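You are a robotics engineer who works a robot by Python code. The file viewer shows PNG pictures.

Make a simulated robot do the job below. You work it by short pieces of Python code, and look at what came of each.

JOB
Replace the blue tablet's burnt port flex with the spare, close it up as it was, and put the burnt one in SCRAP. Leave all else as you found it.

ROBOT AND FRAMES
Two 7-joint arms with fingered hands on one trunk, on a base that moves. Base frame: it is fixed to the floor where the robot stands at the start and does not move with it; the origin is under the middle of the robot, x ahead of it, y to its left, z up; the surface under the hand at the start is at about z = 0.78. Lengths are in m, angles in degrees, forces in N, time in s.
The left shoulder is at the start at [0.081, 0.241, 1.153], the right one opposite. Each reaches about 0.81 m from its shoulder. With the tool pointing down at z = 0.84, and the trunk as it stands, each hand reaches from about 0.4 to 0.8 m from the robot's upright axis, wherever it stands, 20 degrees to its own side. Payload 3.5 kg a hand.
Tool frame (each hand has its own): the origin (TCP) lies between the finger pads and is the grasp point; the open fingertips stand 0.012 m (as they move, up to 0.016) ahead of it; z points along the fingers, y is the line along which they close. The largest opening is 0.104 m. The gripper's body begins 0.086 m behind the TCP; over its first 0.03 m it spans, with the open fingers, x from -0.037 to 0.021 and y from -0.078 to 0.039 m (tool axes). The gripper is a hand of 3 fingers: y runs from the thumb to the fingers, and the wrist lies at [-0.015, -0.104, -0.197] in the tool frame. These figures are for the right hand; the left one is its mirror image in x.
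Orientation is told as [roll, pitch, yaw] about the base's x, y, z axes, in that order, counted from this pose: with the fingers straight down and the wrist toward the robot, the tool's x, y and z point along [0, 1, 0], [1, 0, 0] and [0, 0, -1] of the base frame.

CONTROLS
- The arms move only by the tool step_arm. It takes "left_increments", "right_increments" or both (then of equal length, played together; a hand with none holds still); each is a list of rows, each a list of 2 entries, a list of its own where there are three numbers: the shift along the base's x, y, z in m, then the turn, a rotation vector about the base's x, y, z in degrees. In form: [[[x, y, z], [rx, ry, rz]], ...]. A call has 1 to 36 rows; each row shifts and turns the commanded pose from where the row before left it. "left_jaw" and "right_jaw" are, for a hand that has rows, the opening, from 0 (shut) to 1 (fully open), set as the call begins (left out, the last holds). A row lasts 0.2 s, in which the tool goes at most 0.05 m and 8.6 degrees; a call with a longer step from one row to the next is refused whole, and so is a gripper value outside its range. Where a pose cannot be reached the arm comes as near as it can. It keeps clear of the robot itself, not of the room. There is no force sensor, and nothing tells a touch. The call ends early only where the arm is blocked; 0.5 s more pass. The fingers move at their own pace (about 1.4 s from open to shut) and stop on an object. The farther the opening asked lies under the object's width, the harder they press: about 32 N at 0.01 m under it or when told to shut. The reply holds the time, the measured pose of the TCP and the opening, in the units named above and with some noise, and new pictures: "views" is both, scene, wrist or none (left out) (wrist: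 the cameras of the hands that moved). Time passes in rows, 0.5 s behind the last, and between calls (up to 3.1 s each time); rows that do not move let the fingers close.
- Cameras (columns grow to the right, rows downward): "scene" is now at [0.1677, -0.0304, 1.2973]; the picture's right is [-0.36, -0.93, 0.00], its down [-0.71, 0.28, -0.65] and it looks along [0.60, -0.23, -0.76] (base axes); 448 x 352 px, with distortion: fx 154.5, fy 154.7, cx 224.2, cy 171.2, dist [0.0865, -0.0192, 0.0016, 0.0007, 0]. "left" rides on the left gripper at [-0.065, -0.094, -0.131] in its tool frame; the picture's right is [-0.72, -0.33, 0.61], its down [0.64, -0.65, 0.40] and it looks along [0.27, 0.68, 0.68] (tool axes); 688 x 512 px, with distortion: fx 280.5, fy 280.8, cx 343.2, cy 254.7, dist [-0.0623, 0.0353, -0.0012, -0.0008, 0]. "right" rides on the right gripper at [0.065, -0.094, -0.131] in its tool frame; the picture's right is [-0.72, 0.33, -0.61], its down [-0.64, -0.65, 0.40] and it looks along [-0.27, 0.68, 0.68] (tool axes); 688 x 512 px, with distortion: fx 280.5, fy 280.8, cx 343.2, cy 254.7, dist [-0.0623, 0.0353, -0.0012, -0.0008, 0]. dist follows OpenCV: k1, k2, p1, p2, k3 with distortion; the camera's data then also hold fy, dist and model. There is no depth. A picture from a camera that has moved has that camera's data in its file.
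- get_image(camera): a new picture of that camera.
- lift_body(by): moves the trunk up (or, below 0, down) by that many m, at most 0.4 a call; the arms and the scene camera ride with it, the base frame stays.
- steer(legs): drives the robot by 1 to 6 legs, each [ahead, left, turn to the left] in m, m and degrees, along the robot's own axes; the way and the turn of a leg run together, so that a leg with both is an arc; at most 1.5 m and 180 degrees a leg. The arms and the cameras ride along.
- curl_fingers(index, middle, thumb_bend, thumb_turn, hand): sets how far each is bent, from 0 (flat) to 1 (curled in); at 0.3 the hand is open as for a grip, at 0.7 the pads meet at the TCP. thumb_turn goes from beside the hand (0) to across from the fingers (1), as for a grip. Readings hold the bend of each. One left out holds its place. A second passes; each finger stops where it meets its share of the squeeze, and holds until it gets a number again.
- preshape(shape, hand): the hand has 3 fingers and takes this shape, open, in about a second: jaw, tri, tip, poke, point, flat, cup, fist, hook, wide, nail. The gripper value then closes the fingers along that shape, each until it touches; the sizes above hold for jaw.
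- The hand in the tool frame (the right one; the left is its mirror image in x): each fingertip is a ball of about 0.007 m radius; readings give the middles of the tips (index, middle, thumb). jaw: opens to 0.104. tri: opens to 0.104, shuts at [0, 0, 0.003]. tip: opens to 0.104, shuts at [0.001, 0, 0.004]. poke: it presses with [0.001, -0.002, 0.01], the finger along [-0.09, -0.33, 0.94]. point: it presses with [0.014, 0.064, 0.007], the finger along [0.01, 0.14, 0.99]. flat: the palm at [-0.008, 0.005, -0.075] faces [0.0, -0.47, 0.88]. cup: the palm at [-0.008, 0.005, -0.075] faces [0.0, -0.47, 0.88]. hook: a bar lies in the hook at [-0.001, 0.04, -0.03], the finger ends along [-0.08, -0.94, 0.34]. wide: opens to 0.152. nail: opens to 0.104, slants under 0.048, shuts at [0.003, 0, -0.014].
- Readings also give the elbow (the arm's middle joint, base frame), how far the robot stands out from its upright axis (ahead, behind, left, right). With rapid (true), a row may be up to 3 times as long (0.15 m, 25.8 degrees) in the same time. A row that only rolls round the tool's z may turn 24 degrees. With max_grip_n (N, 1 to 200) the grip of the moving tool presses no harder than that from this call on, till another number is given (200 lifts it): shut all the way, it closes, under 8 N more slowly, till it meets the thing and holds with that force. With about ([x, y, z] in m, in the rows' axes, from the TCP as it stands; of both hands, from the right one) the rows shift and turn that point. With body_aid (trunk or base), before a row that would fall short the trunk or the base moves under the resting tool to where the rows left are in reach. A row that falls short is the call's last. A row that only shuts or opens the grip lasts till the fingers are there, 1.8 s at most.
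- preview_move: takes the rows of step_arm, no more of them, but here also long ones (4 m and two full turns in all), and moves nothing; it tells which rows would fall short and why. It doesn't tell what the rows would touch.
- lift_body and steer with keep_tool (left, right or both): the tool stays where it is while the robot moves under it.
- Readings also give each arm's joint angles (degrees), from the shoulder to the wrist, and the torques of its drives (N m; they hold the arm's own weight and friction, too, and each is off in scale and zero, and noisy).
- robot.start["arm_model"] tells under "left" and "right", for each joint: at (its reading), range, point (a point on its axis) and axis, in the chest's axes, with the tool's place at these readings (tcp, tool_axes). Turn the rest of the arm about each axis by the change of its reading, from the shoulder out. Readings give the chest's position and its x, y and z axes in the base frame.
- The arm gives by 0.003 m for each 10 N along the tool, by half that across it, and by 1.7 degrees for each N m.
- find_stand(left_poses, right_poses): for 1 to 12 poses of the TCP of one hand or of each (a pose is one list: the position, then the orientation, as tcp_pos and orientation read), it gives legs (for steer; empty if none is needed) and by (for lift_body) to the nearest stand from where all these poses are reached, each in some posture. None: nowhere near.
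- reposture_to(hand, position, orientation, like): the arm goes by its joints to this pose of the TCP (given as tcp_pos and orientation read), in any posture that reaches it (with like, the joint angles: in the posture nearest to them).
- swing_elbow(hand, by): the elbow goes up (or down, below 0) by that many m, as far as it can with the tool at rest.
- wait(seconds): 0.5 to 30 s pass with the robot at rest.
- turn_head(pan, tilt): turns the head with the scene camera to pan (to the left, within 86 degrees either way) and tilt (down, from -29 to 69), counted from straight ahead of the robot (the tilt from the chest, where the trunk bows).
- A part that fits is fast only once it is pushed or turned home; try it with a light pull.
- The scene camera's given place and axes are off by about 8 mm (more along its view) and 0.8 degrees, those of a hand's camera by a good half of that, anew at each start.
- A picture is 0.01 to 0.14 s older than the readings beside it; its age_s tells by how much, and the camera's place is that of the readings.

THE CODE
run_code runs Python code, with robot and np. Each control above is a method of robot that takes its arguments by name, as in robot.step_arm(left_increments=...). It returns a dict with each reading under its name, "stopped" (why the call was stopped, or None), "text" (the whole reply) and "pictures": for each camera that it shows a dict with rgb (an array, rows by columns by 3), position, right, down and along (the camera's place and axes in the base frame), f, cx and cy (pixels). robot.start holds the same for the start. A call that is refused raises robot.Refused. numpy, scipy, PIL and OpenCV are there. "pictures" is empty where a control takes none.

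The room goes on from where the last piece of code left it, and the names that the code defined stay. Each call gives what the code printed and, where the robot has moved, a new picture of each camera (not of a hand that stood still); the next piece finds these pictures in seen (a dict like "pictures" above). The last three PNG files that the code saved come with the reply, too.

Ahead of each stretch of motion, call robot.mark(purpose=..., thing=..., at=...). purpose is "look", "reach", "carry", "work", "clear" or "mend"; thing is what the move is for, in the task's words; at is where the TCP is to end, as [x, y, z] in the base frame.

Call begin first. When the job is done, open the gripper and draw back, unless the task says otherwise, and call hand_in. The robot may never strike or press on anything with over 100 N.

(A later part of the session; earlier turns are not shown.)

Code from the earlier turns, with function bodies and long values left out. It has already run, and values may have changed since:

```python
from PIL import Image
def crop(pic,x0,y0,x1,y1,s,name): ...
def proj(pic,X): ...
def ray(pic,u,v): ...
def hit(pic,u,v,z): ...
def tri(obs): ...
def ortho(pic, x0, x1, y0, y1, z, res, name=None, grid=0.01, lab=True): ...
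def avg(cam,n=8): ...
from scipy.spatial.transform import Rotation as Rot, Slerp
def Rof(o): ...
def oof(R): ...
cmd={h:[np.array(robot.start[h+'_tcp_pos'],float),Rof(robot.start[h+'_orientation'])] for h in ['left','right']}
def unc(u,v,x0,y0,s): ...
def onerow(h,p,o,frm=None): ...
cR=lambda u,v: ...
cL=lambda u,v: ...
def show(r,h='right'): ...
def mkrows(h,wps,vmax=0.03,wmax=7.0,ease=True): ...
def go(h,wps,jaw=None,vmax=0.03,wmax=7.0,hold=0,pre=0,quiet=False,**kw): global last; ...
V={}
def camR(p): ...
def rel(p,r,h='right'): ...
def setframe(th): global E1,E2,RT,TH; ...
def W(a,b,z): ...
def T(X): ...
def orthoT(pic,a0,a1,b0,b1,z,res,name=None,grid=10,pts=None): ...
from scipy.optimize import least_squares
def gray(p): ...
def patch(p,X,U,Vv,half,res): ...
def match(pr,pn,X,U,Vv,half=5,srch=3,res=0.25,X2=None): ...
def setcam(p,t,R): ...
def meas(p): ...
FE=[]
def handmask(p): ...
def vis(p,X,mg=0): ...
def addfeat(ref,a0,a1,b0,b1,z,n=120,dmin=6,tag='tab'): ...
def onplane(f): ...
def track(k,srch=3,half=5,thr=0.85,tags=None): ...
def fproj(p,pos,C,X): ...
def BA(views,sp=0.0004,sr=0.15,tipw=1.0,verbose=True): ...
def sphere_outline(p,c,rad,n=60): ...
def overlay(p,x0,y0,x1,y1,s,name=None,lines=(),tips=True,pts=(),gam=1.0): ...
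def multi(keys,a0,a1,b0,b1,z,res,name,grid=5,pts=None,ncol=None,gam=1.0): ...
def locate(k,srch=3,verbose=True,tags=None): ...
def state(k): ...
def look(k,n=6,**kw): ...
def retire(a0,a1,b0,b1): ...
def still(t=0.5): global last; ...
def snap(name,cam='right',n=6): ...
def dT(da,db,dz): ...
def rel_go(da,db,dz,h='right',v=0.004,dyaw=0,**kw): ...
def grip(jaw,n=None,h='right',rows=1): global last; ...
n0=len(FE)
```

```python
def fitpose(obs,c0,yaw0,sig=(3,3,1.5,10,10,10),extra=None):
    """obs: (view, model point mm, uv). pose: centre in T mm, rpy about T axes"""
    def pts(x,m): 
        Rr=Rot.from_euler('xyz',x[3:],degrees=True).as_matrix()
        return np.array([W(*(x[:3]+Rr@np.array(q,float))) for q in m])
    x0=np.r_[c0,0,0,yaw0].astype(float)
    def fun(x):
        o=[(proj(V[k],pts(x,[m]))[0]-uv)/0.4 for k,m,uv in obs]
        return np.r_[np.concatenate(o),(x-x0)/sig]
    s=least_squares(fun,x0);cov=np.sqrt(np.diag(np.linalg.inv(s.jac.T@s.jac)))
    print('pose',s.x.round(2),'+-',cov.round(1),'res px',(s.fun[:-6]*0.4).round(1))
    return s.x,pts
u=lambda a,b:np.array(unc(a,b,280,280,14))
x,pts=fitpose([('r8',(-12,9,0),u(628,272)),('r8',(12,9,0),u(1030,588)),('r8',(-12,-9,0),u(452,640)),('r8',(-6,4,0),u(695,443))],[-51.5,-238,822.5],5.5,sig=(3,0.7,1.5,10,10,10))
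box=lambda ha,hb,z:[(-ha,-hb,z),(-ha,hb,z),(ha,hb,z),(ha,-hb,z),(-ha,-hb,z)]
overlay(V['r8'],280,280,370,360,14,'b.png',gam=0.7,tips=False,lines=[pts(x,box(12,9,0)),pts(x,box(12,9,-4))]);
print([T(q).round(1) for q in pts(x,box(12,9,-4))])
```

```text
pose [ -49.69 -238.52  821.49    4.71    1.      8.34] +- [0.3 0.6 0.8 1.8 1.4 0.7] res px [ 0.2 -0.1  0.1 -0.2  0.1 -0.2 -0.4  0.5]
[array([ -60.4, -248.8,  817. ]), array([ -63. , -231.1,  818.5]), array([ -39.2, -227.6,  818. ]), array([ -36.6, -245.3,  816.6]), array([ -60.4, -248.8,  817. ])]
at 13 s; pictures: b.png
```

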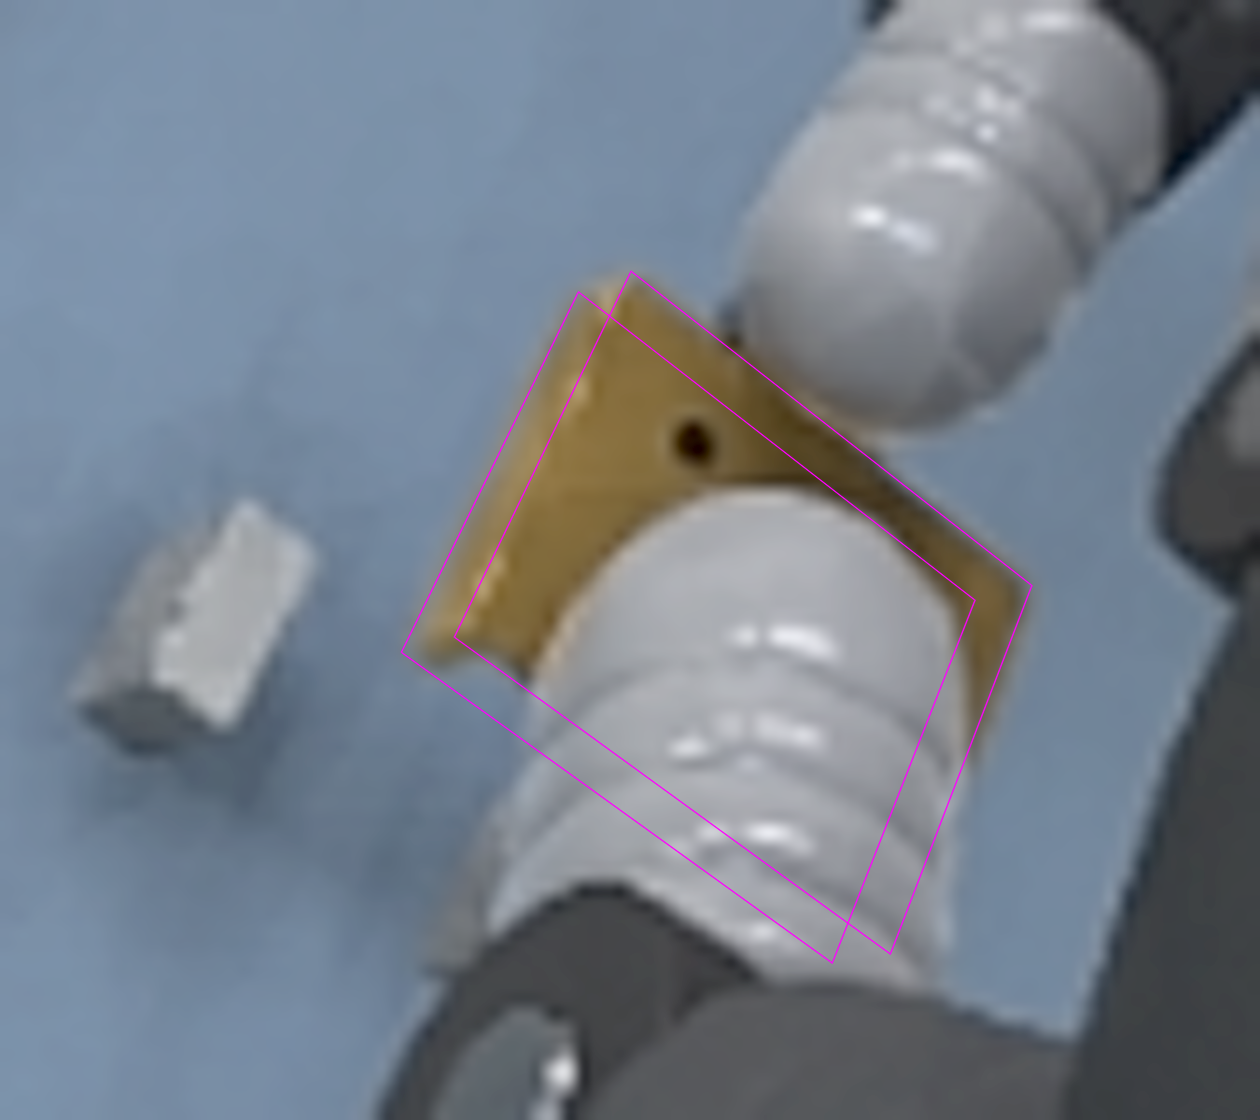

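```python
r=rel_go(0.3,0.2,-23.2,v=0.005,dyaw=-2.5)
look('r9')
overlay(V['r9'],280,280,370,360,14,'b.png',gam=0.7,tips=False);
```

```text
t 14.4 stop None | pos [0.4664, -0.3405, 0.7916] ori [0.1, 0.0, 73.0] w 0.0076 tips [[0.0026, 0.0096, -0.014], [-0.0092, -0.0042, -0.0538], [0.0026, -0.0124, -0.0158]] bend [0.75, 0.98, 0.5, 1.0]
   q [27.5, 46.7, -10.3, 89.8, 82.0, -84.2, -64.8] tq [7.7, 9.25, 4.51, 2.98, 0.54, 0.13, 0.03] chest [0.0611, -0.0002, 1.1564]
   cmd [ 0.4654 -0.3402  0.7918] [ 0.  0. 73.] rows 5
r9 n 25 med 0.17 vis-meas [-1.27  0.96  1.02 -0.09  0.01  0.13]
  tcpT [ -50.89 -235.79  792.62] ori [ 0.09  0.09 73.13] cmdT [ -50.7 -236.8  791.8] index [ -54.  -226.3  806.6] thumb [ -52.8 -248.3  808.4] mid [ -53.4 -237.3  807.5]
at 14 s; pictures: scene, right, b.png
```

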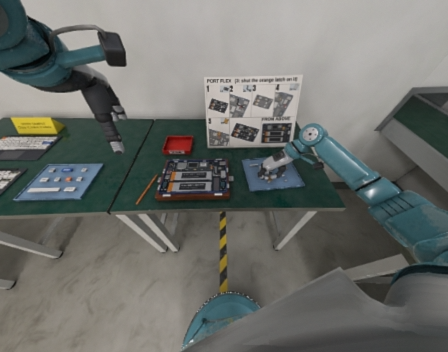

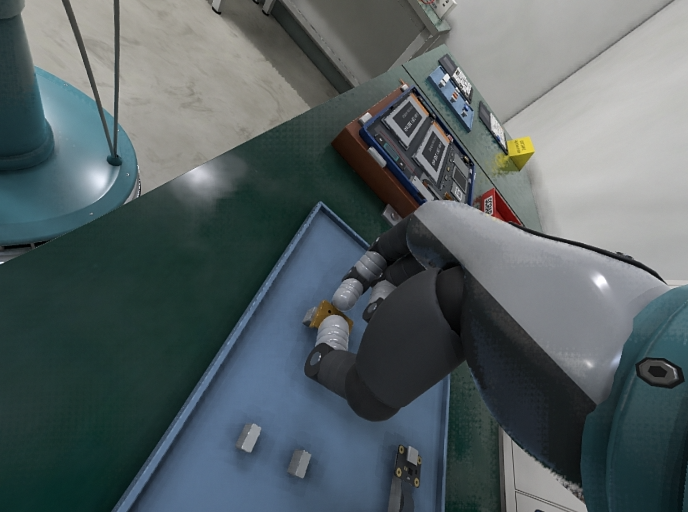

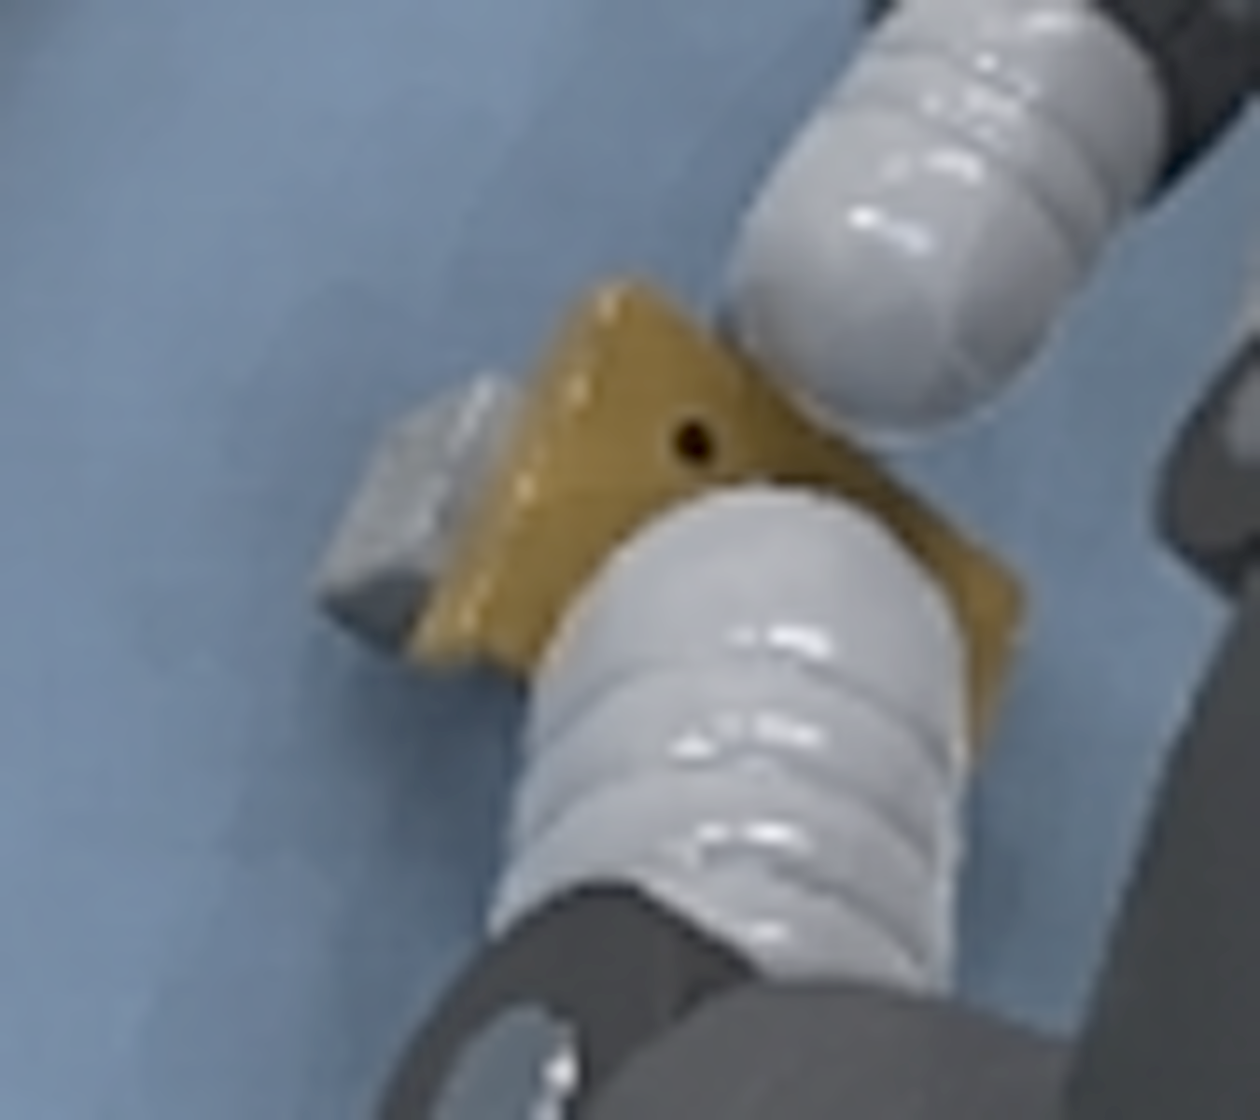

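```python
r=rel_go(0,0,-1.0,v=0.002)
snap('r10');setcam(V['r10'],*meas(V['r10']))
a=overlay(V['r10'],280,280,370,360,8,gam=0.7,tips=False)
robot.mark(purpose='clear',thing='gold connector cover',at=list(map(float,cmd['right'][0]+[0,0,0.02])))
grip(0.2)
look('r11')
b=overlay(V['r11'],280,280,370,360,8,gam=0.7,tips=False)
Image.fromarray(np.hstack([a,b])).save('a.png')
```

```text
t 14.7 stop None | pos [0.4656, -0.3398, 0.791] ori [0.1, 0.1, 73.0] w 0.0076 tips [[0.0026, 0.0096, -0.014], [-0.0092, -0.0042, -0.0538], [0.0026, -0.0124, -0.0158]] bend [0.75, 0.98, 0.5, 1.0]
   q [27.4, 46.7, -10.4, 89.7, 81.9, -84.1, -65.0] tq [7.87, 8.51, 4.14, 2.86, 0.43, 0.18, 0.03] chest [0.0611, -0.0002, 1.1564]
   cmd [ 0.4654 -0.3402  0.7908] [ 0.  0. 73.] rows 1
t 16.0 stop None | pos [0.4656, -0.3397, 0.7909] ori [0.1, 0.1, 73.0] w 0.0223 tips [[0.0023, 0.0177, -0.0133], [-0.0087, -0.0044, -0.0472], [0.0031, -0.0201, -0.0152]] bend [0.72, 0.93, 0.5, 1.0]
   q [27.4, 46.7, -10.4, 89.7, 81.9, -84.1, -65.0] tq [8.21, 9.01, 4.2, 3.04, 0.49, 0.12, 0.07] chest [0.0611, -0.0002, 1.1564]
r11 n 27 med 0.21 vis-meas [ 0.01  0.35  1.13 -0.12 -0.14  0.18]
  tcpT [ -50.63 -235.92  792.03] ori [-0.07  0.18 73.18] cmdT [ -50.7 -236.8  790.8] index [ -53.9 -218.3  805.3] thumb [ -52.6 -256.1  807.3] mid [ -53.3 -237.2  806.3]
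at 16 s; pictures: scene, right, a.png
```

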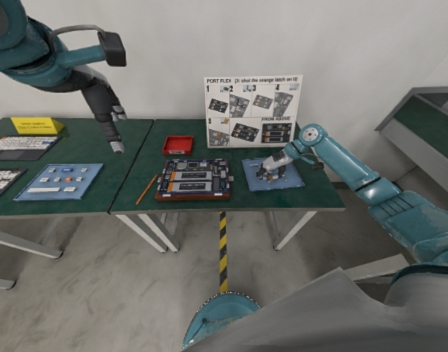

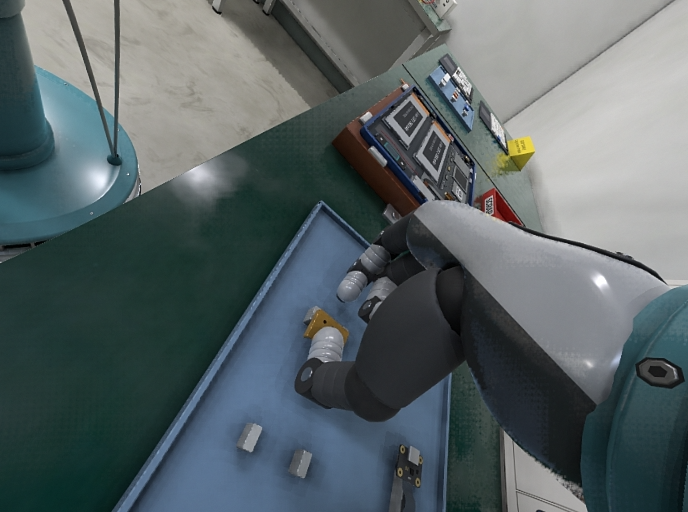

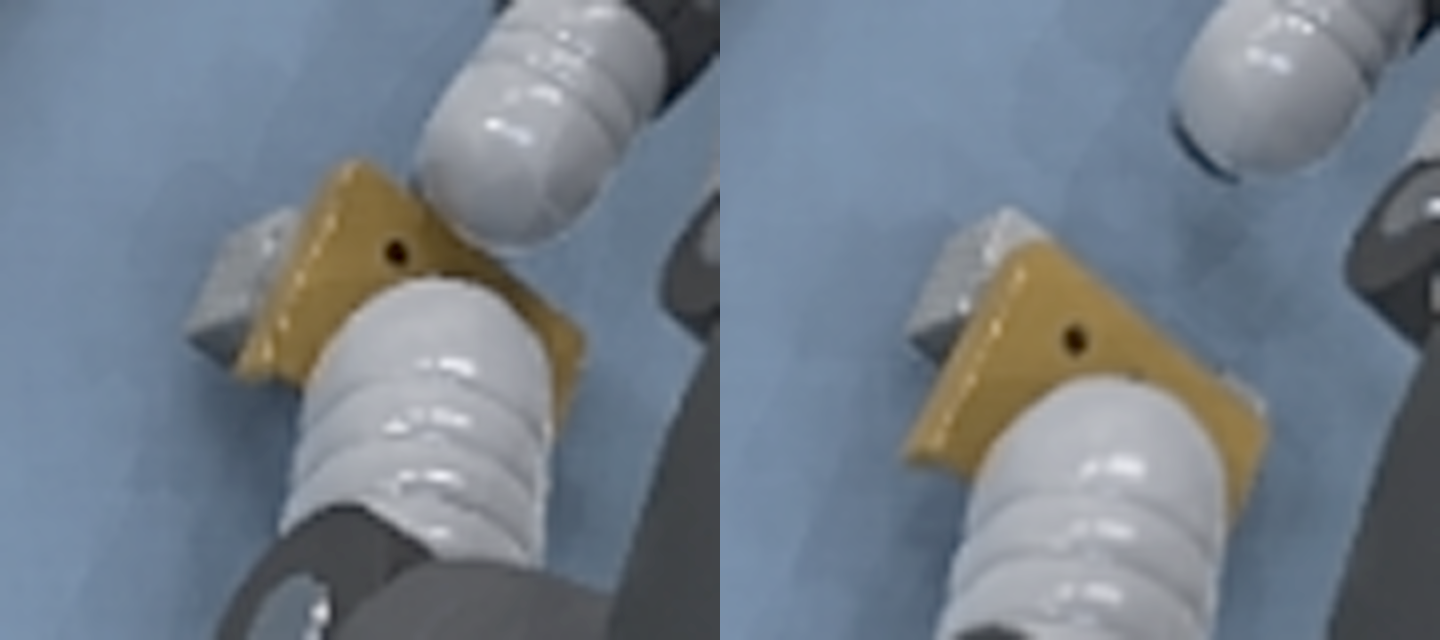

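```python
for k in ['r9','r10','r11']: track(k,srch=4,half=6,thr=0.75,tags=['tray'])
n1=len(FE)
addfeat('r9',-90,60,-330,-140,794,60,dmin=4,tag='tray')
for k in ['r8','r10','r11','r0','r1']: print(k,track(k,srch=4,half=5,thr=0.8))
for k in ['r3b','r4','r5','r7']: track(k,srch=2)
for f in FE:
    q=T(f['X'])
    if f.get('gone'):
        for k in list(f['obs']):
            if k not in ['r0','r1','r2','r2b','l0','r3b']: del f['obs'][k]
    if f['tag']=='tray' and -70<q[0]<-30 and -262<q[1]<-220:
        for k in ['r9','r10','r11']: f['obs'].pop(k,None)
FE[:]=[f for f in FE if f['ref'] in f['obs']]
vs=['r0','r1','r2','r2b','l0','r3b','r4','r7','r8','r9','r10','r11']
BA(vs,sp=0.0008,sr=0.1)
for k in ['r4','r7','r8','r9','r10','r11']: state(k)
overlay(V['r11'],280,280,370,360,14,'b.png',gam=0.7,tips=True);
```

```text
r8 70
r10 53
r11 60
r0 83
r1 126
mount R [-0.54  6.22 -3.31 -0.39 -0.61 -0.88] +- [0.54 0.55 0.84 0.08 0.09 0.12]
mount L [ 4.81  3.5   2.85 -0.23 -0.46  0.12] +- [1.79 1.73 1.61 0.21 0.21 0.16]
r0 98 med 0.1 d [-0.1  -0.32  0.02 -0.04  0.06  0.02]
r1 126 med 0.1 d [ 0.41  0.24 -0.55  0.05 -0.04 -0.07]
r2 114 med 0.07 d [ 0.68  0.98 -0.19  0.1   0.03  0.02]
r2b 119 med 0.08 d [ 0.47  0.64 -0.02  0.    0.04 -0.06]
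l0 90 med 0.12 d [ 0.09  0.12 -0.07 -0.02 -0.01 -0.  ]
r3b 102 med 0.06 d [-0.51 -0.76  0.89 -0.01 -0.03 -0.06]
r4 87 med 0.06 d [ 0.34 -1.06  0.07 -0.01 -0.02 -0.04]
r7 88 med 0.06 d [-0.48  0.23  0.21 -0.02 -0.01 -0.03]
r8 65 med 0.14 d [-0.78  0.09 -0.99  0.02  0.04 -0.02]
r9 45 med 0.1 d [-0.53  0.59  0.3  -0.07 -0.01  0.08]
r10 44 med 0.09 d [ 0.25 -0.35  0.26 -0.02 -0.    0.09]
r11 56 med 0.12 d [ 0.22 -0.34  0.11  0.   -0.04  0.11]
tip r2b [ 0.7 -0.1]
tip r2b [-0.8  0. ]
tip r0 [0.4 0.2]
  tcpT [  5.2    1.62 801.97] ori [-0.22  0.2  69.96] cmdT [  5.57   1.47 803.  ] index [  3.1  18.8 816.6] thumb [  3.6 -16.6 816.9] mid [  3.3   1.1 816.8]
  tcpT [  4.82   2.32 808.31] ori [-0.21  0.21 69.97] cmdT [  5.57   1.47 809.5 ] index [  0.2  13.7 822.5] thumb [  2.1 -10.9 824.5] mid [  1.1   1.4 823.5]
  tcpT [ -50.8  -236.66  814.31] ori [-0.06 -0.11 75.38] cmdT [ -51. -237.  815.] index [ -54.3 -227.4  828.3] thumb [ -52.2 -249.3  830.1] mid [ -53.3 -238.3  829.2]
  tcpT [ -50.32 -236.38  791.9 ] ori [ 0.07  0.06 73.08] cmdT [ -50.7 -236.8  791.8] index [ -53.4 -226.9  805.9] thumb [ -52.2 -248.9  807.7] mid [ -52.8 -237.9  806.8]
  tcpT [ -50.25 -236.61  791.26] ori [ 0.09  0.12 73.09] cmdT [ -50.7 -236.8  790.8] index [ -53.3 -227.1  805.2] thumb [ -52.2 -249.1  807.1] mid [ -52.8 -238.1  806.2]
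  tcpT [ -50.32 -236.51  791.01] ori [ 0.07  0.09 73.11] cmdT [ -50.7 -236.8  790.8] index [ -53.6 -218.9  804.3] thumb [ -52.3 -256.7  806.2] mid [ -52.9 -237.8  805.3]
at 16 s; pictures: b.png
```

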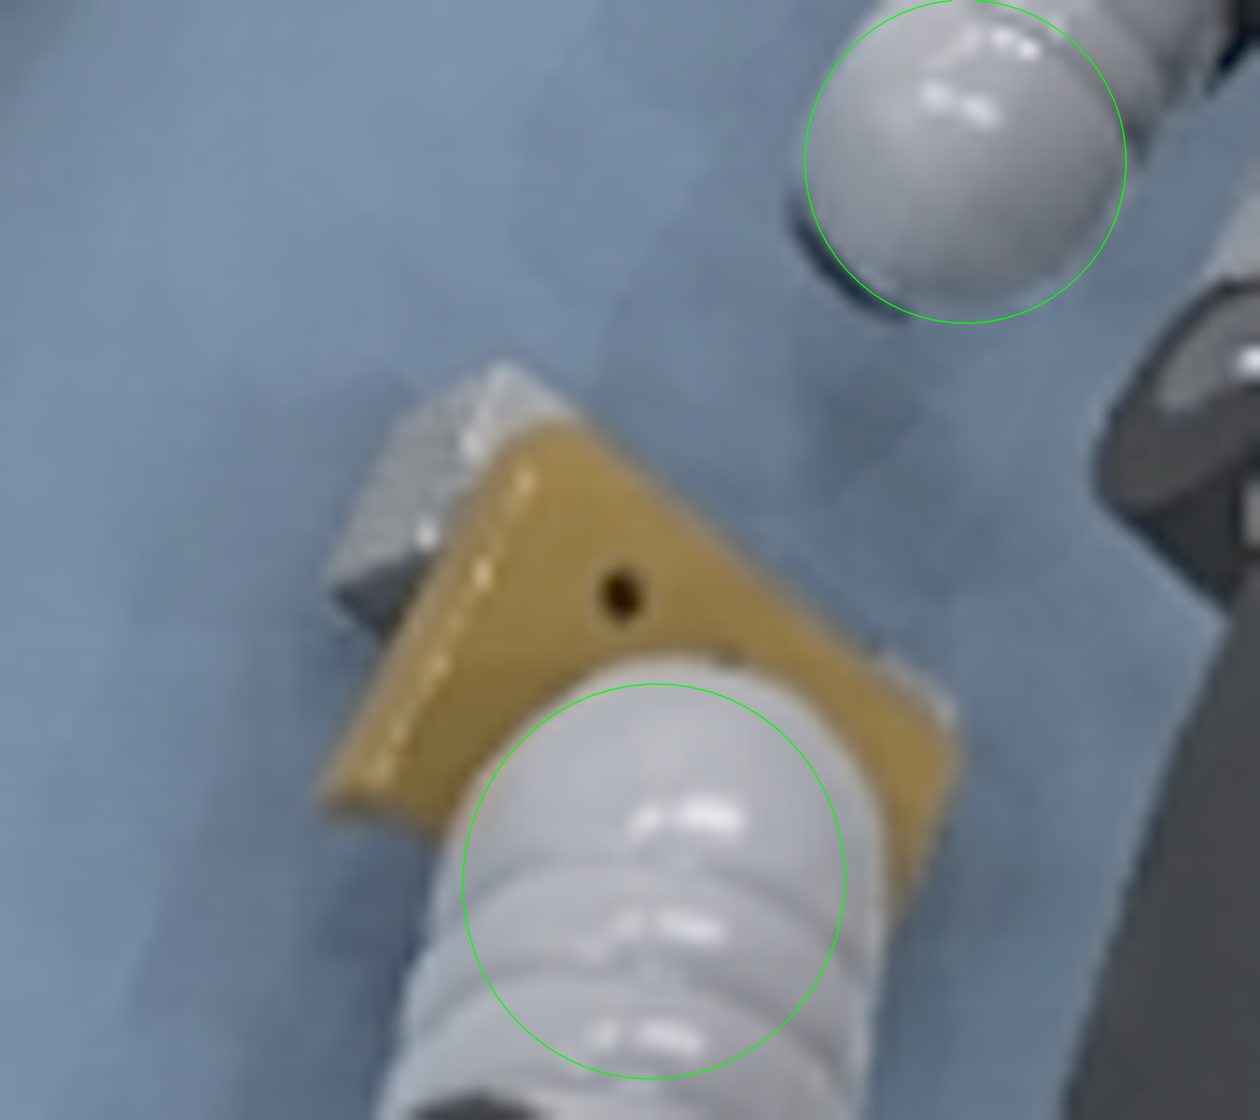

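```python
multi(['r0','r8','r9','r11'],-75,-20,-320,-220,793.7,0.14,'a.png',grid=5,ncol=2)
x,pts=fitpose([('r11',(-12,9,0),u(556,412)),('r11',(12,9,0),u(968,742)),('r11',(-12,-9,0),u(368,795)),('r11',(-6,4,0),u(622,596)),('r11',(0,4,0),u(726,680)),('r11',(-12,-9,-3.3),u(318,806))],[-50,-245,797.5],5.5,sig=(3,3,1.,10,10,10))
overlay(V['r11'],280,280,370,360,14,'b.png',gam=0.7,tips=False,lines=[pts(x,box(12,9,0)),pts(x,box(12,9,-3.3))]);
print([T(q).round(1) for q in pts(x,box(12,9,-3.3))])
for f in FE:
    if f['tag']=='tray' and f.get('ok') and len(f['obs'])>3: print(len(f['obs']),T(f['X']).round(1),end='; ')
```

```text
pose [ -49.19 -246.87  797.7     3.58    1.58    4.93] +- [0.4 0.6 0.9 1.6 1.4 0.6] res px [ 0.2 -0.   0.1 -0.1 -0.1 -0.1 -0.3  0.2 -0.2  0.1  0.3 -0. ]
[array([ -60.5, -256.7,  794.2]), array([ -62. , -238.8,  795.3]), array([ -38.1, -236.7,  794.6]), array([ -36.6, -254.6,  793.5]), array([ -60.5, -256.7,  794.2])]
4 [  35.  -272.2  794.7]; 5 [ -57.4 -310.1  790.5]; 4 [  35.1 -266.3  794.4]; 4 [  42.  -271.8  795. ]; 5 [ -55.7 -302.2  791.9]; 5 [  41.1 -265.8  794.8]; 4 [  30.5 -268.7  793.2]; 4 [  27.9 -273.2  793. ]; 5 [ -58.3 -306.2  790.4]; 5 [ -54.2 -309.8  790.5]; 6 [  35.  -272.3  794.9]; 5 [  31.3 -281.3  792.8]; 6 [  42.  -271.5  795.3]; 5 [  47.2 -279.8  792.8]; 5 [  29.9 -270.2  792.9]; 6 [  34.9 -266.5  794.7]; 4 [ -25.8 -307.2  791.7]; 5 [ -55.7 -302.5  791.9]; 4 [ -26.8 -299.6  791.7]; 6 [  40.9 -265.8  795.2]; 6 [  31.4 -269.   794.9]; 4 [  36.7 -277.3  794.1]; 6 [  48.4 -276.   793.1];
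at 16 s; pictures: a.png, b.png
```

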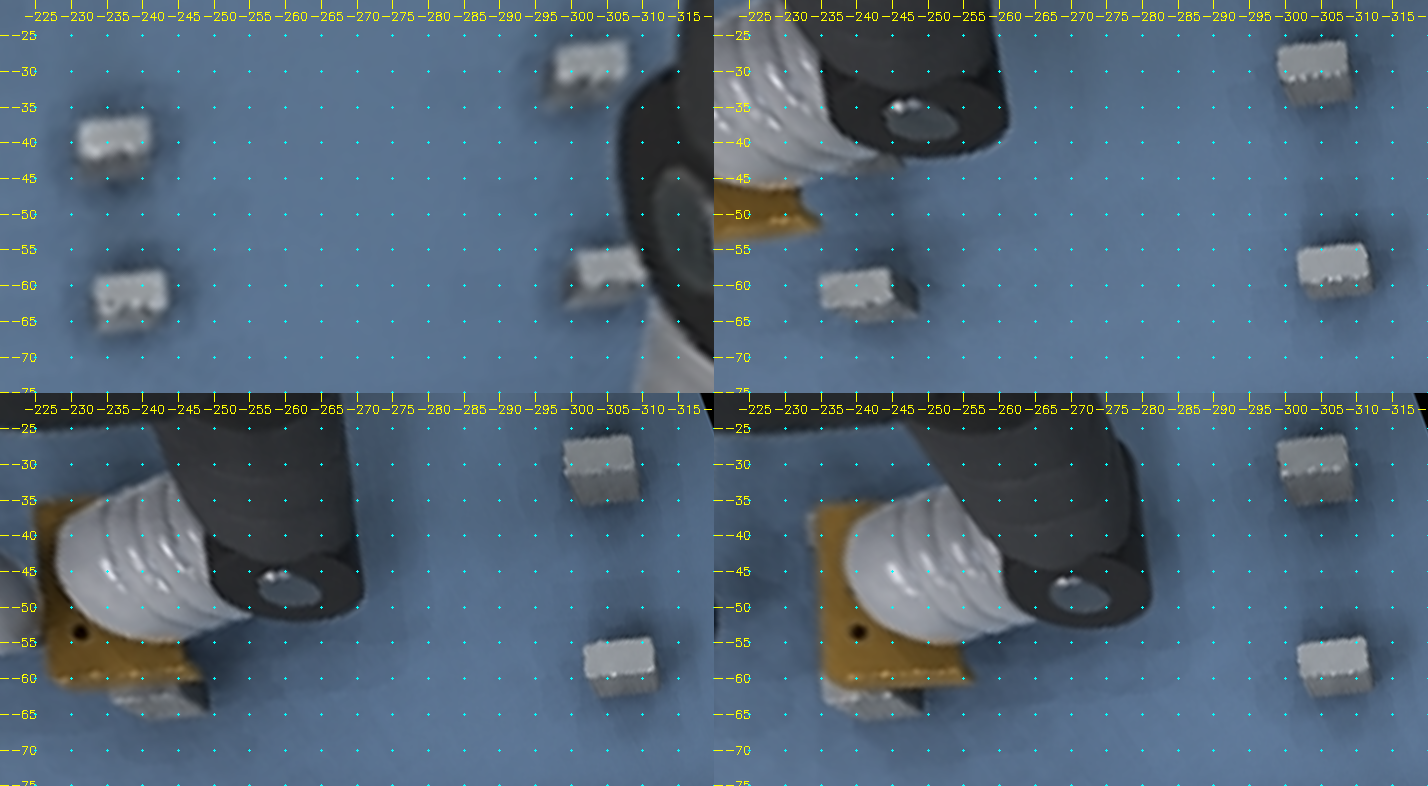

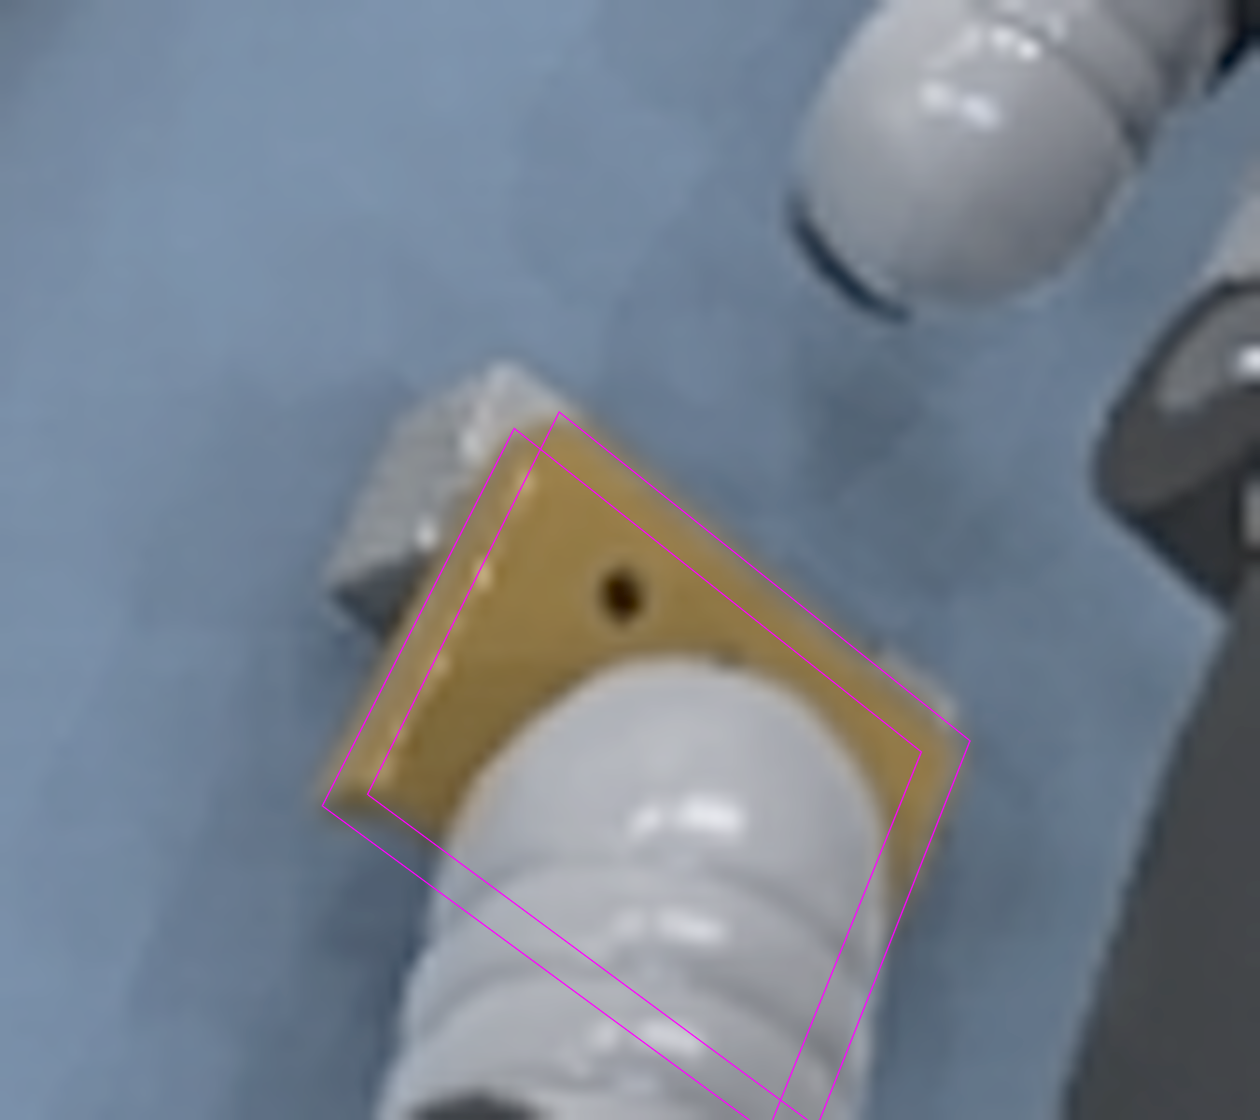

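```python
robot.mark(purpose='mend',thing='gold connector cover onto its rests',at=list(map(float,cmd['right'][0]+dT(0.4,9,-2.8))))
c=cmd['right'][0].copy();Rr=cmd['right'][1]
r=go('right',[(c+dT(0.4,9,-0.3),Rr,0.003),(c+dT(0.4,9,-2.8),Rr,0.0015)])
look('r12')
a=overlay(V['r11'],280,280,370,360,8,gam=0.7,tips=False)
b=overlay(V['r12'],280,280,370,360,8,gam=0.7,tips=False)
Image.fromarray(np.hstack([a,b])).save('a.png')
```

```text
t 17.5 stop None | pos [0.4693, -0.3313, 0.7889] ori [0.1, 0.1, 73.0] w 0.0201 tips [[0.0023, 0.0177, -0.0133], [-0.0087, -0.0044, -0.0472], [0.0023, -0.0185, -0.0153]] bend [0.72, 0.93, 0.5, 1.0]
   q [28.1, 45.7, -11.3, 89.7, 81.0, -83.7, -64.2] tq [8.38, 8.24, 3.98, 3.01, 0.39, 0.19, 0.06] chest [0.0611, -0.0002, 1.1564]
   cmd [ 0.4688 -0.3319  0.788 ] [ 0.  0. 73.] rows 5
r12 n 45 med 0.13 vis-meas [-0.   -0.68 -0.81  0.03 -0.1   0.13]
  tcpT [ -50.04 -227.79  788.09] ori [ 0.01  0.04 73.13] cmdT [ -50.3 -227.8  788. ] index [ -53.3 -210.2  801.4] thumb [ -51.3 -246.4  803.4] mid [ -52.3 -228.3  802.4]
at 17 s; pictures: scene, right, a.png
```

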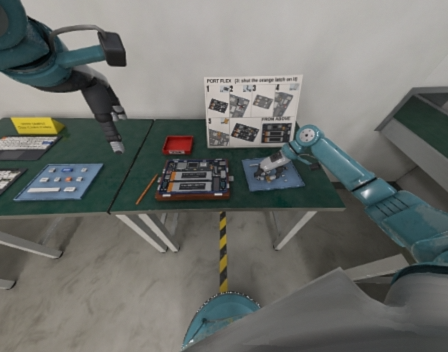

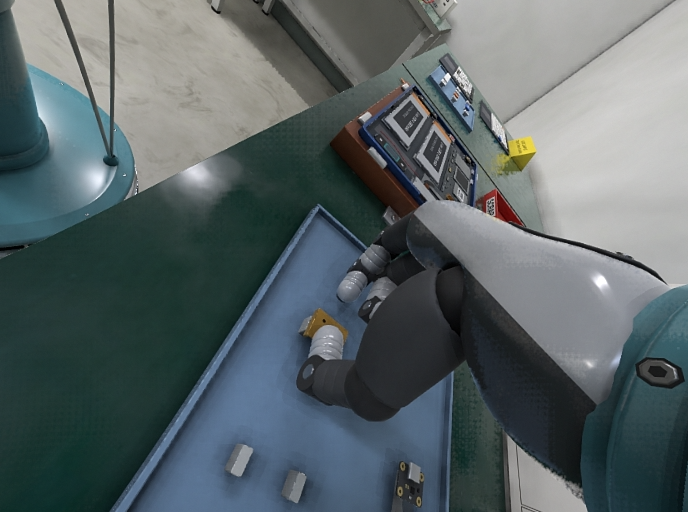

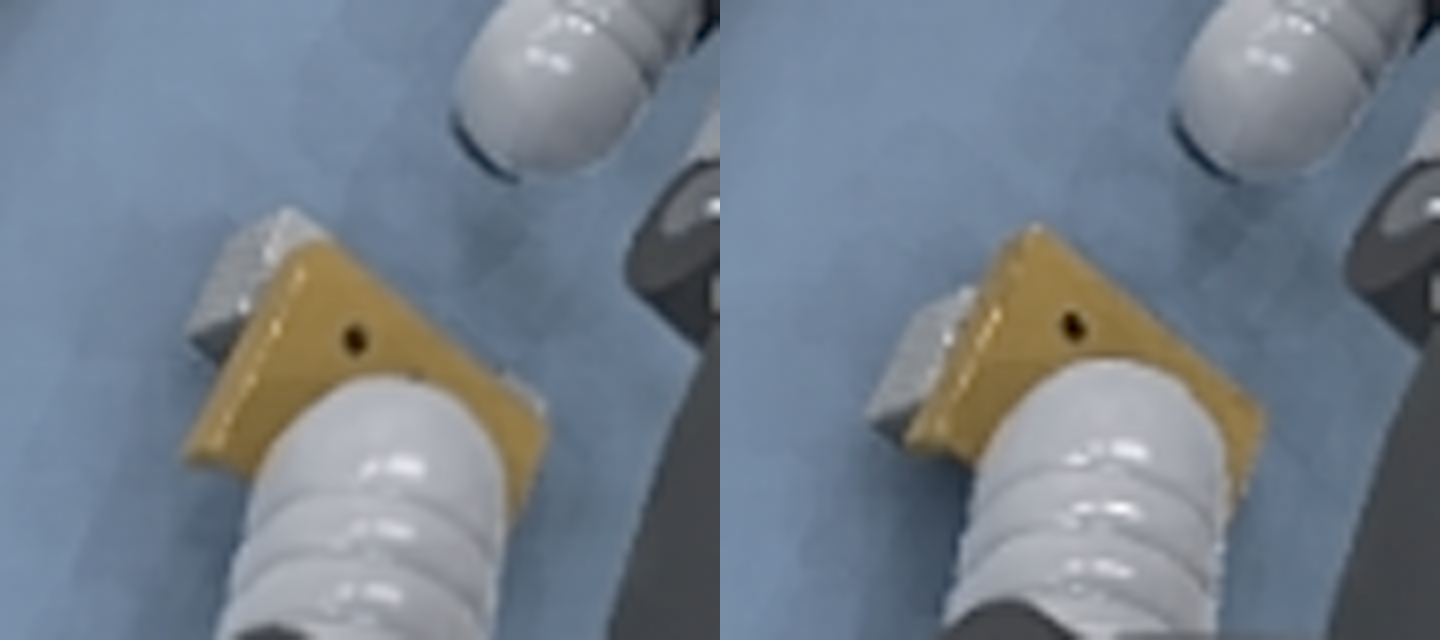

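```python
def blob(k,uv0,r=3,dark=True):
    g=gray(V[k]);x,y=int(round(uv0[0])),int(round(uv0[1]))
    for it in range(2):
        w=g[y-r:y+r+1,x-r:x+r+1];bg=np.median(np.r_[w[0],w[-1],w[:,0],w[:,-1]])
        d=(bg-w) if dark else (w-bg);d=np.clip(d-0.25*d.max(),0,None)
        yy,xx=np.mgrid[-r:r+1,-r:r+1];c=np.array([x+(d*xx).sum()/d.sum(),y+(d*yy).sum()/d.sum()]);x,y=int(round(c[0])),int(round(c[1]))
    return c
for k,q in [('r8',u(695,443)),('r9',u(695,443)),('r10',u(695,443)),('r11',u(622,596)),('r12',u(620,570))]: print(k,blob(k,q).round(2))
rest=[[W(-59.7+aa*np.cos(.096)-bb*np.sin(.096),-238.9+aa*np.sin(.096)+bb*np.cos(.096),z) for aa,bb,_ in box(2.5,5,0)] for z in (791.8,784.5)]
a=overlay(V['r12'],290,295,360,360,11,gam=0.7,tips=False,lines=rest)
b=overlay(V['r8'],270,295,340,360,11,gam=0.7,tips=False,lines=rest)
Image.fromarray(np.hstack([a,b])).save('a.png')
overlay(V['r12'],280,280,370,360,14,'b.png',gam=0.7,tips=True);
```

```text
r8 [329.15 311.21]
r9 [329.14 311.2 ]
r10 [329.14 311.18]
r11 [323.93 322.13]
r12 [323.69 320.43]
at 17 s; pictures: a.png, b.png
```

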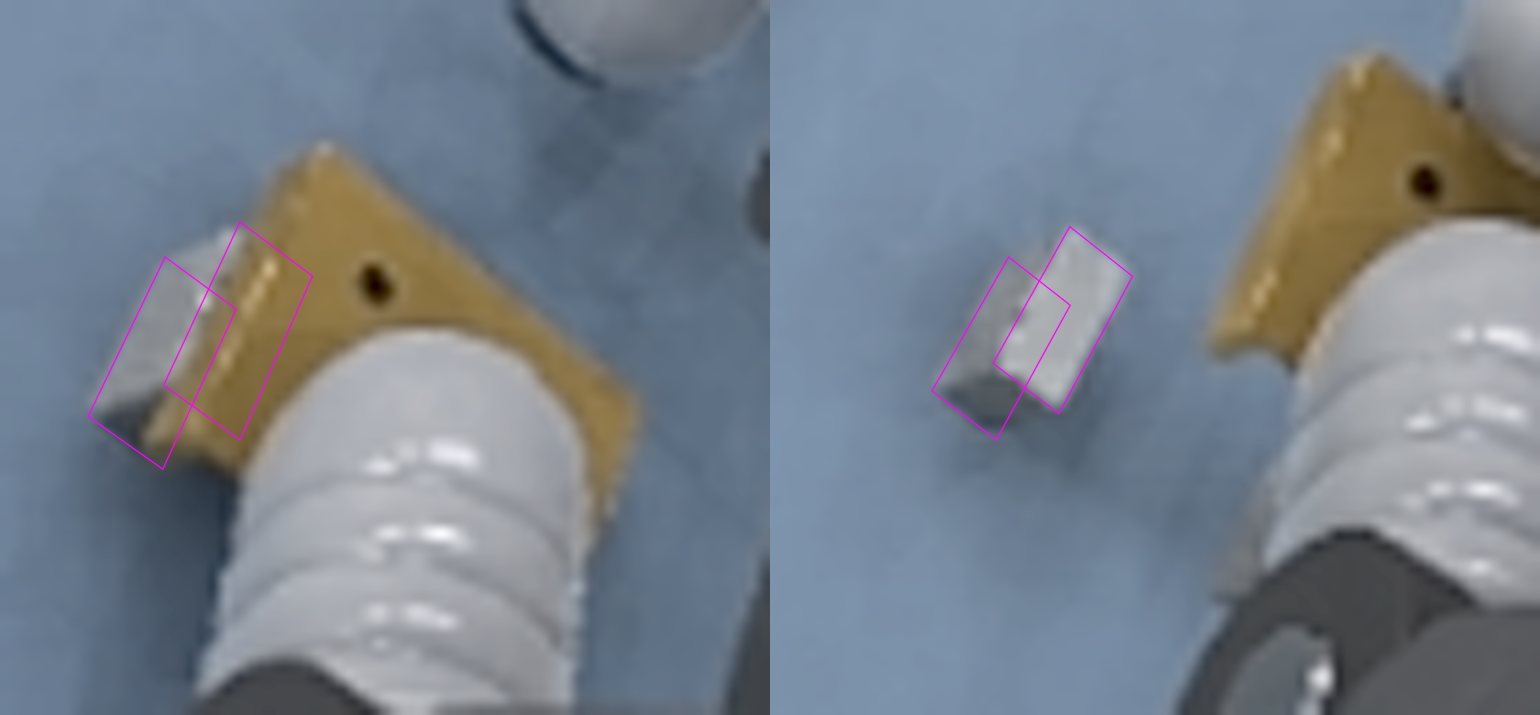

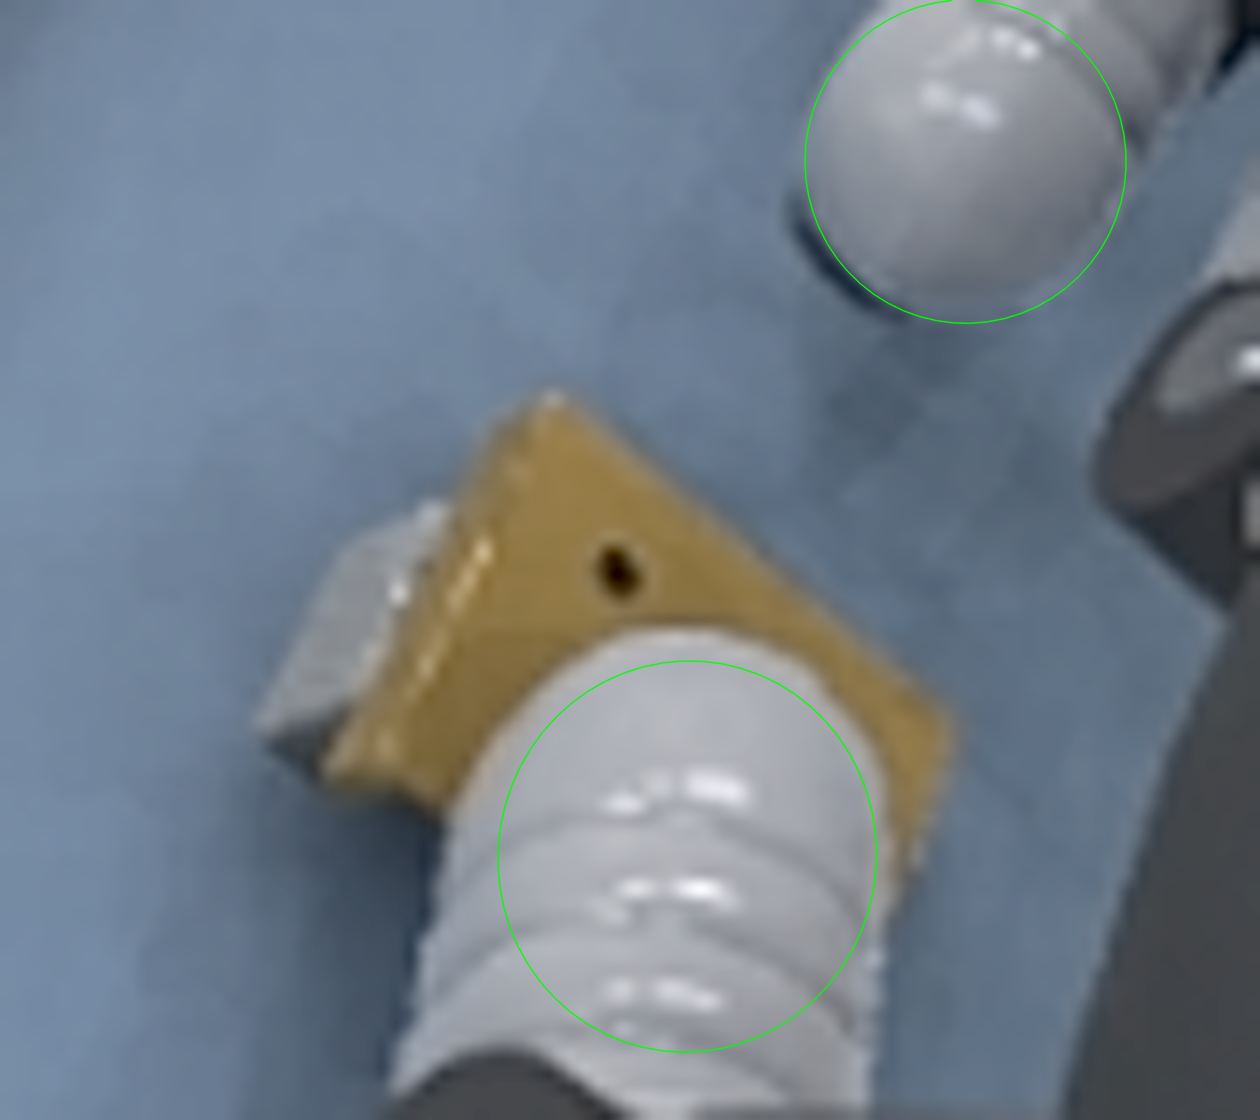

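```python
r=rel_go(0.3,0,-0.8,v=0.002)
look('r13')
print(blob('r13',u(620,570)))
a=overlay(V['r12'],290,295,360,360,11,gam=0.7,tips=False,lines=rest)
b=overlay(V['r13'],290,295,360,360,11,gam=0.7,tips=False,lines=rest)
Image.fromarray(np.hstack([a,b])).save('a.png')
```

```text
t 17.9 stop None | pos [0.4701, -0.3316, 0.7878] ori [0.1, 0.1, 73.0] w 0.0201 tips [[0.0023, 0.0177, -0.0133], [-0.0087, -0.0044, -0.0472], [0.0023, -0.0185, -0.0153]] bend [0.72, 0.93, 0.5, 1.0]
   q [28.3, 45.6, -11.5, 89.4, 80.9, -83.7, -64.4] tq [8.47, 8.03, 3.83, 2.76, 0.32, 0.15, 0.03] chest [0.061, -0.0001, 1.1564]
   cmd [ 0.4691 -0.332   0.7872] [ 0.  0. 73.] rows 1
r13 n 48 med 0.15 vis-meas [-0.05 -0.64 -0.17  0.02 -0.07  0.12]
  tcpT [ -49.23 -227.76  787.63] ori [ 0.04  0.06 73.12] cmdT [ -50.  -227.8  787.2] index [ -52.5 -210.2  800.9] thumb [ -50.5 -246.3  803. ] mid [ -51.5 -228.3  801.9]
[323.90909091 320.20848485]
at 18 s; pictures: scene, a.png
```

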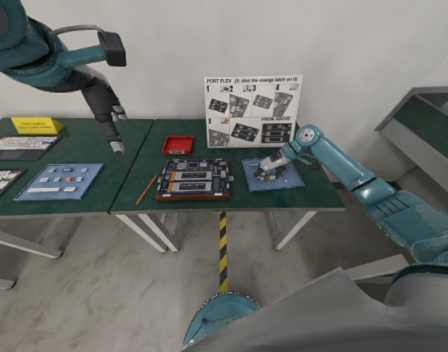

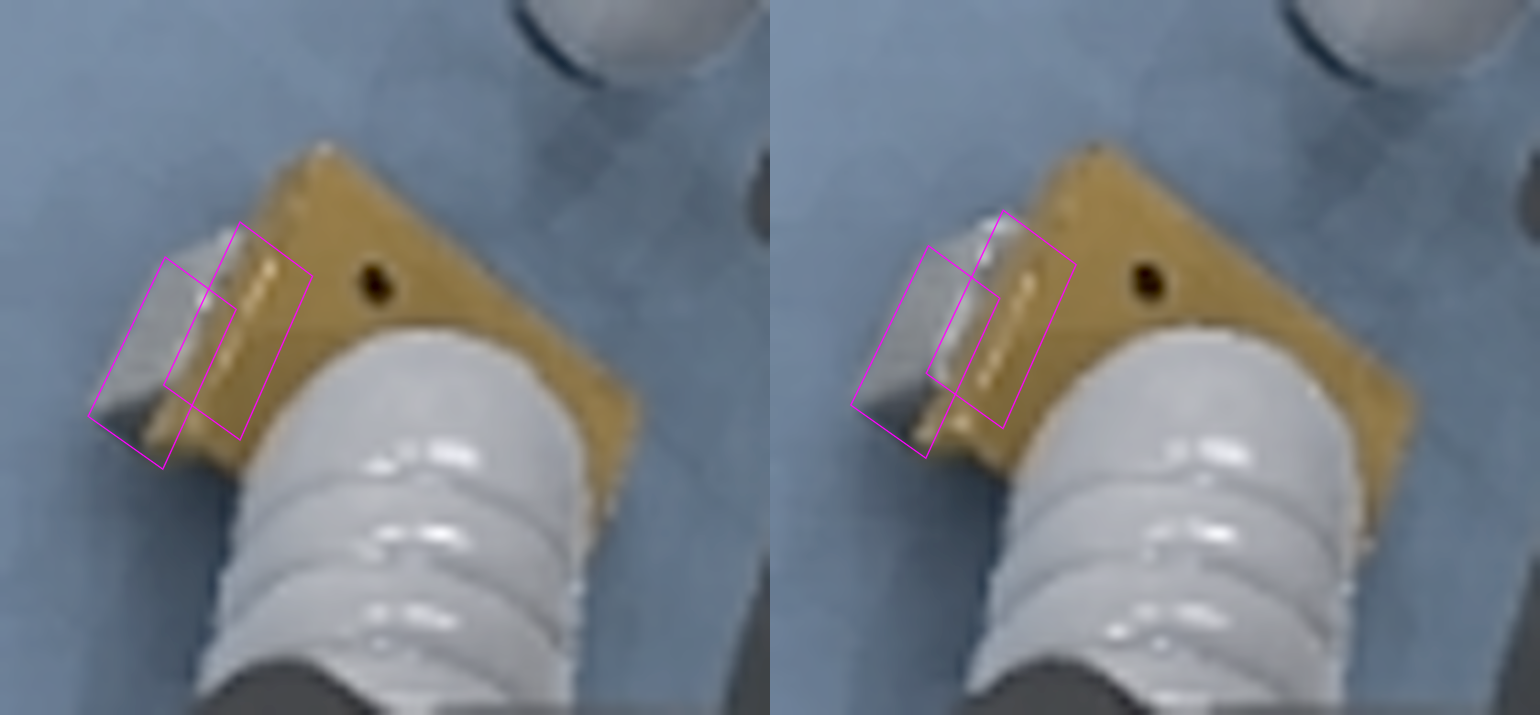

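```python
r=rel_go(0.3,-3,0.1,v=0.0015)
look('r14')
print(blob('r14',u(620,570)),blob('r14',u(650,510)))
a=overlay(V['r13'],290,290,360,360,11,gam=0.7,tips=False,lines=rest)
b=overlay(V['r14'],290,290,360,360,11,gam=0.7,tips=False,lines=rest)
Image.fromarray(np.hstack([a,b])).save('a.png')
```

```text
t 18.8 stop None | pos [0.4679, -0.3355, 0.7876] ori [0.1, 0.0, 73.0] w 0.0212 tips [[0.0023, 0.0177, -0.0133], [-0.0087, -0.0044, -0.0472], [0.002, -0.0187, -0.0152]] bend [0.72, 0.93, 0.5, 1.0]
   q [28.0, 45.9, -11.2, 89.3, 81.2, -83.7, -64.8] tq [7.93, 9.13, 4.35, 3.03, 0.53, 0.13, 0.03] chest [0.0611, -0.0002, 1.1563]
   cmd [ 0.4684 -0.3349  0.7873] [ 0.  0. 73.] rows 3
r14 n 49 med 0.15 vis-meas [ 0.68  0.95 -0.11 -0.07 -0.03  0.11]
  tcpT [ -49.25 -230.58  787.49] ori [ 0.05  0.06 73.11] cmdT [ -49.7 -230.8  787.3] index [ -52.5 -213.   800.8] thumb [ -50.2 -249.3  802.7] mid [ -51.4 -231.2  801.7]
[324.77297626 320.46195983] [324.77297626 320.46195983]
at 19 s; pictures: scene, a.png
```

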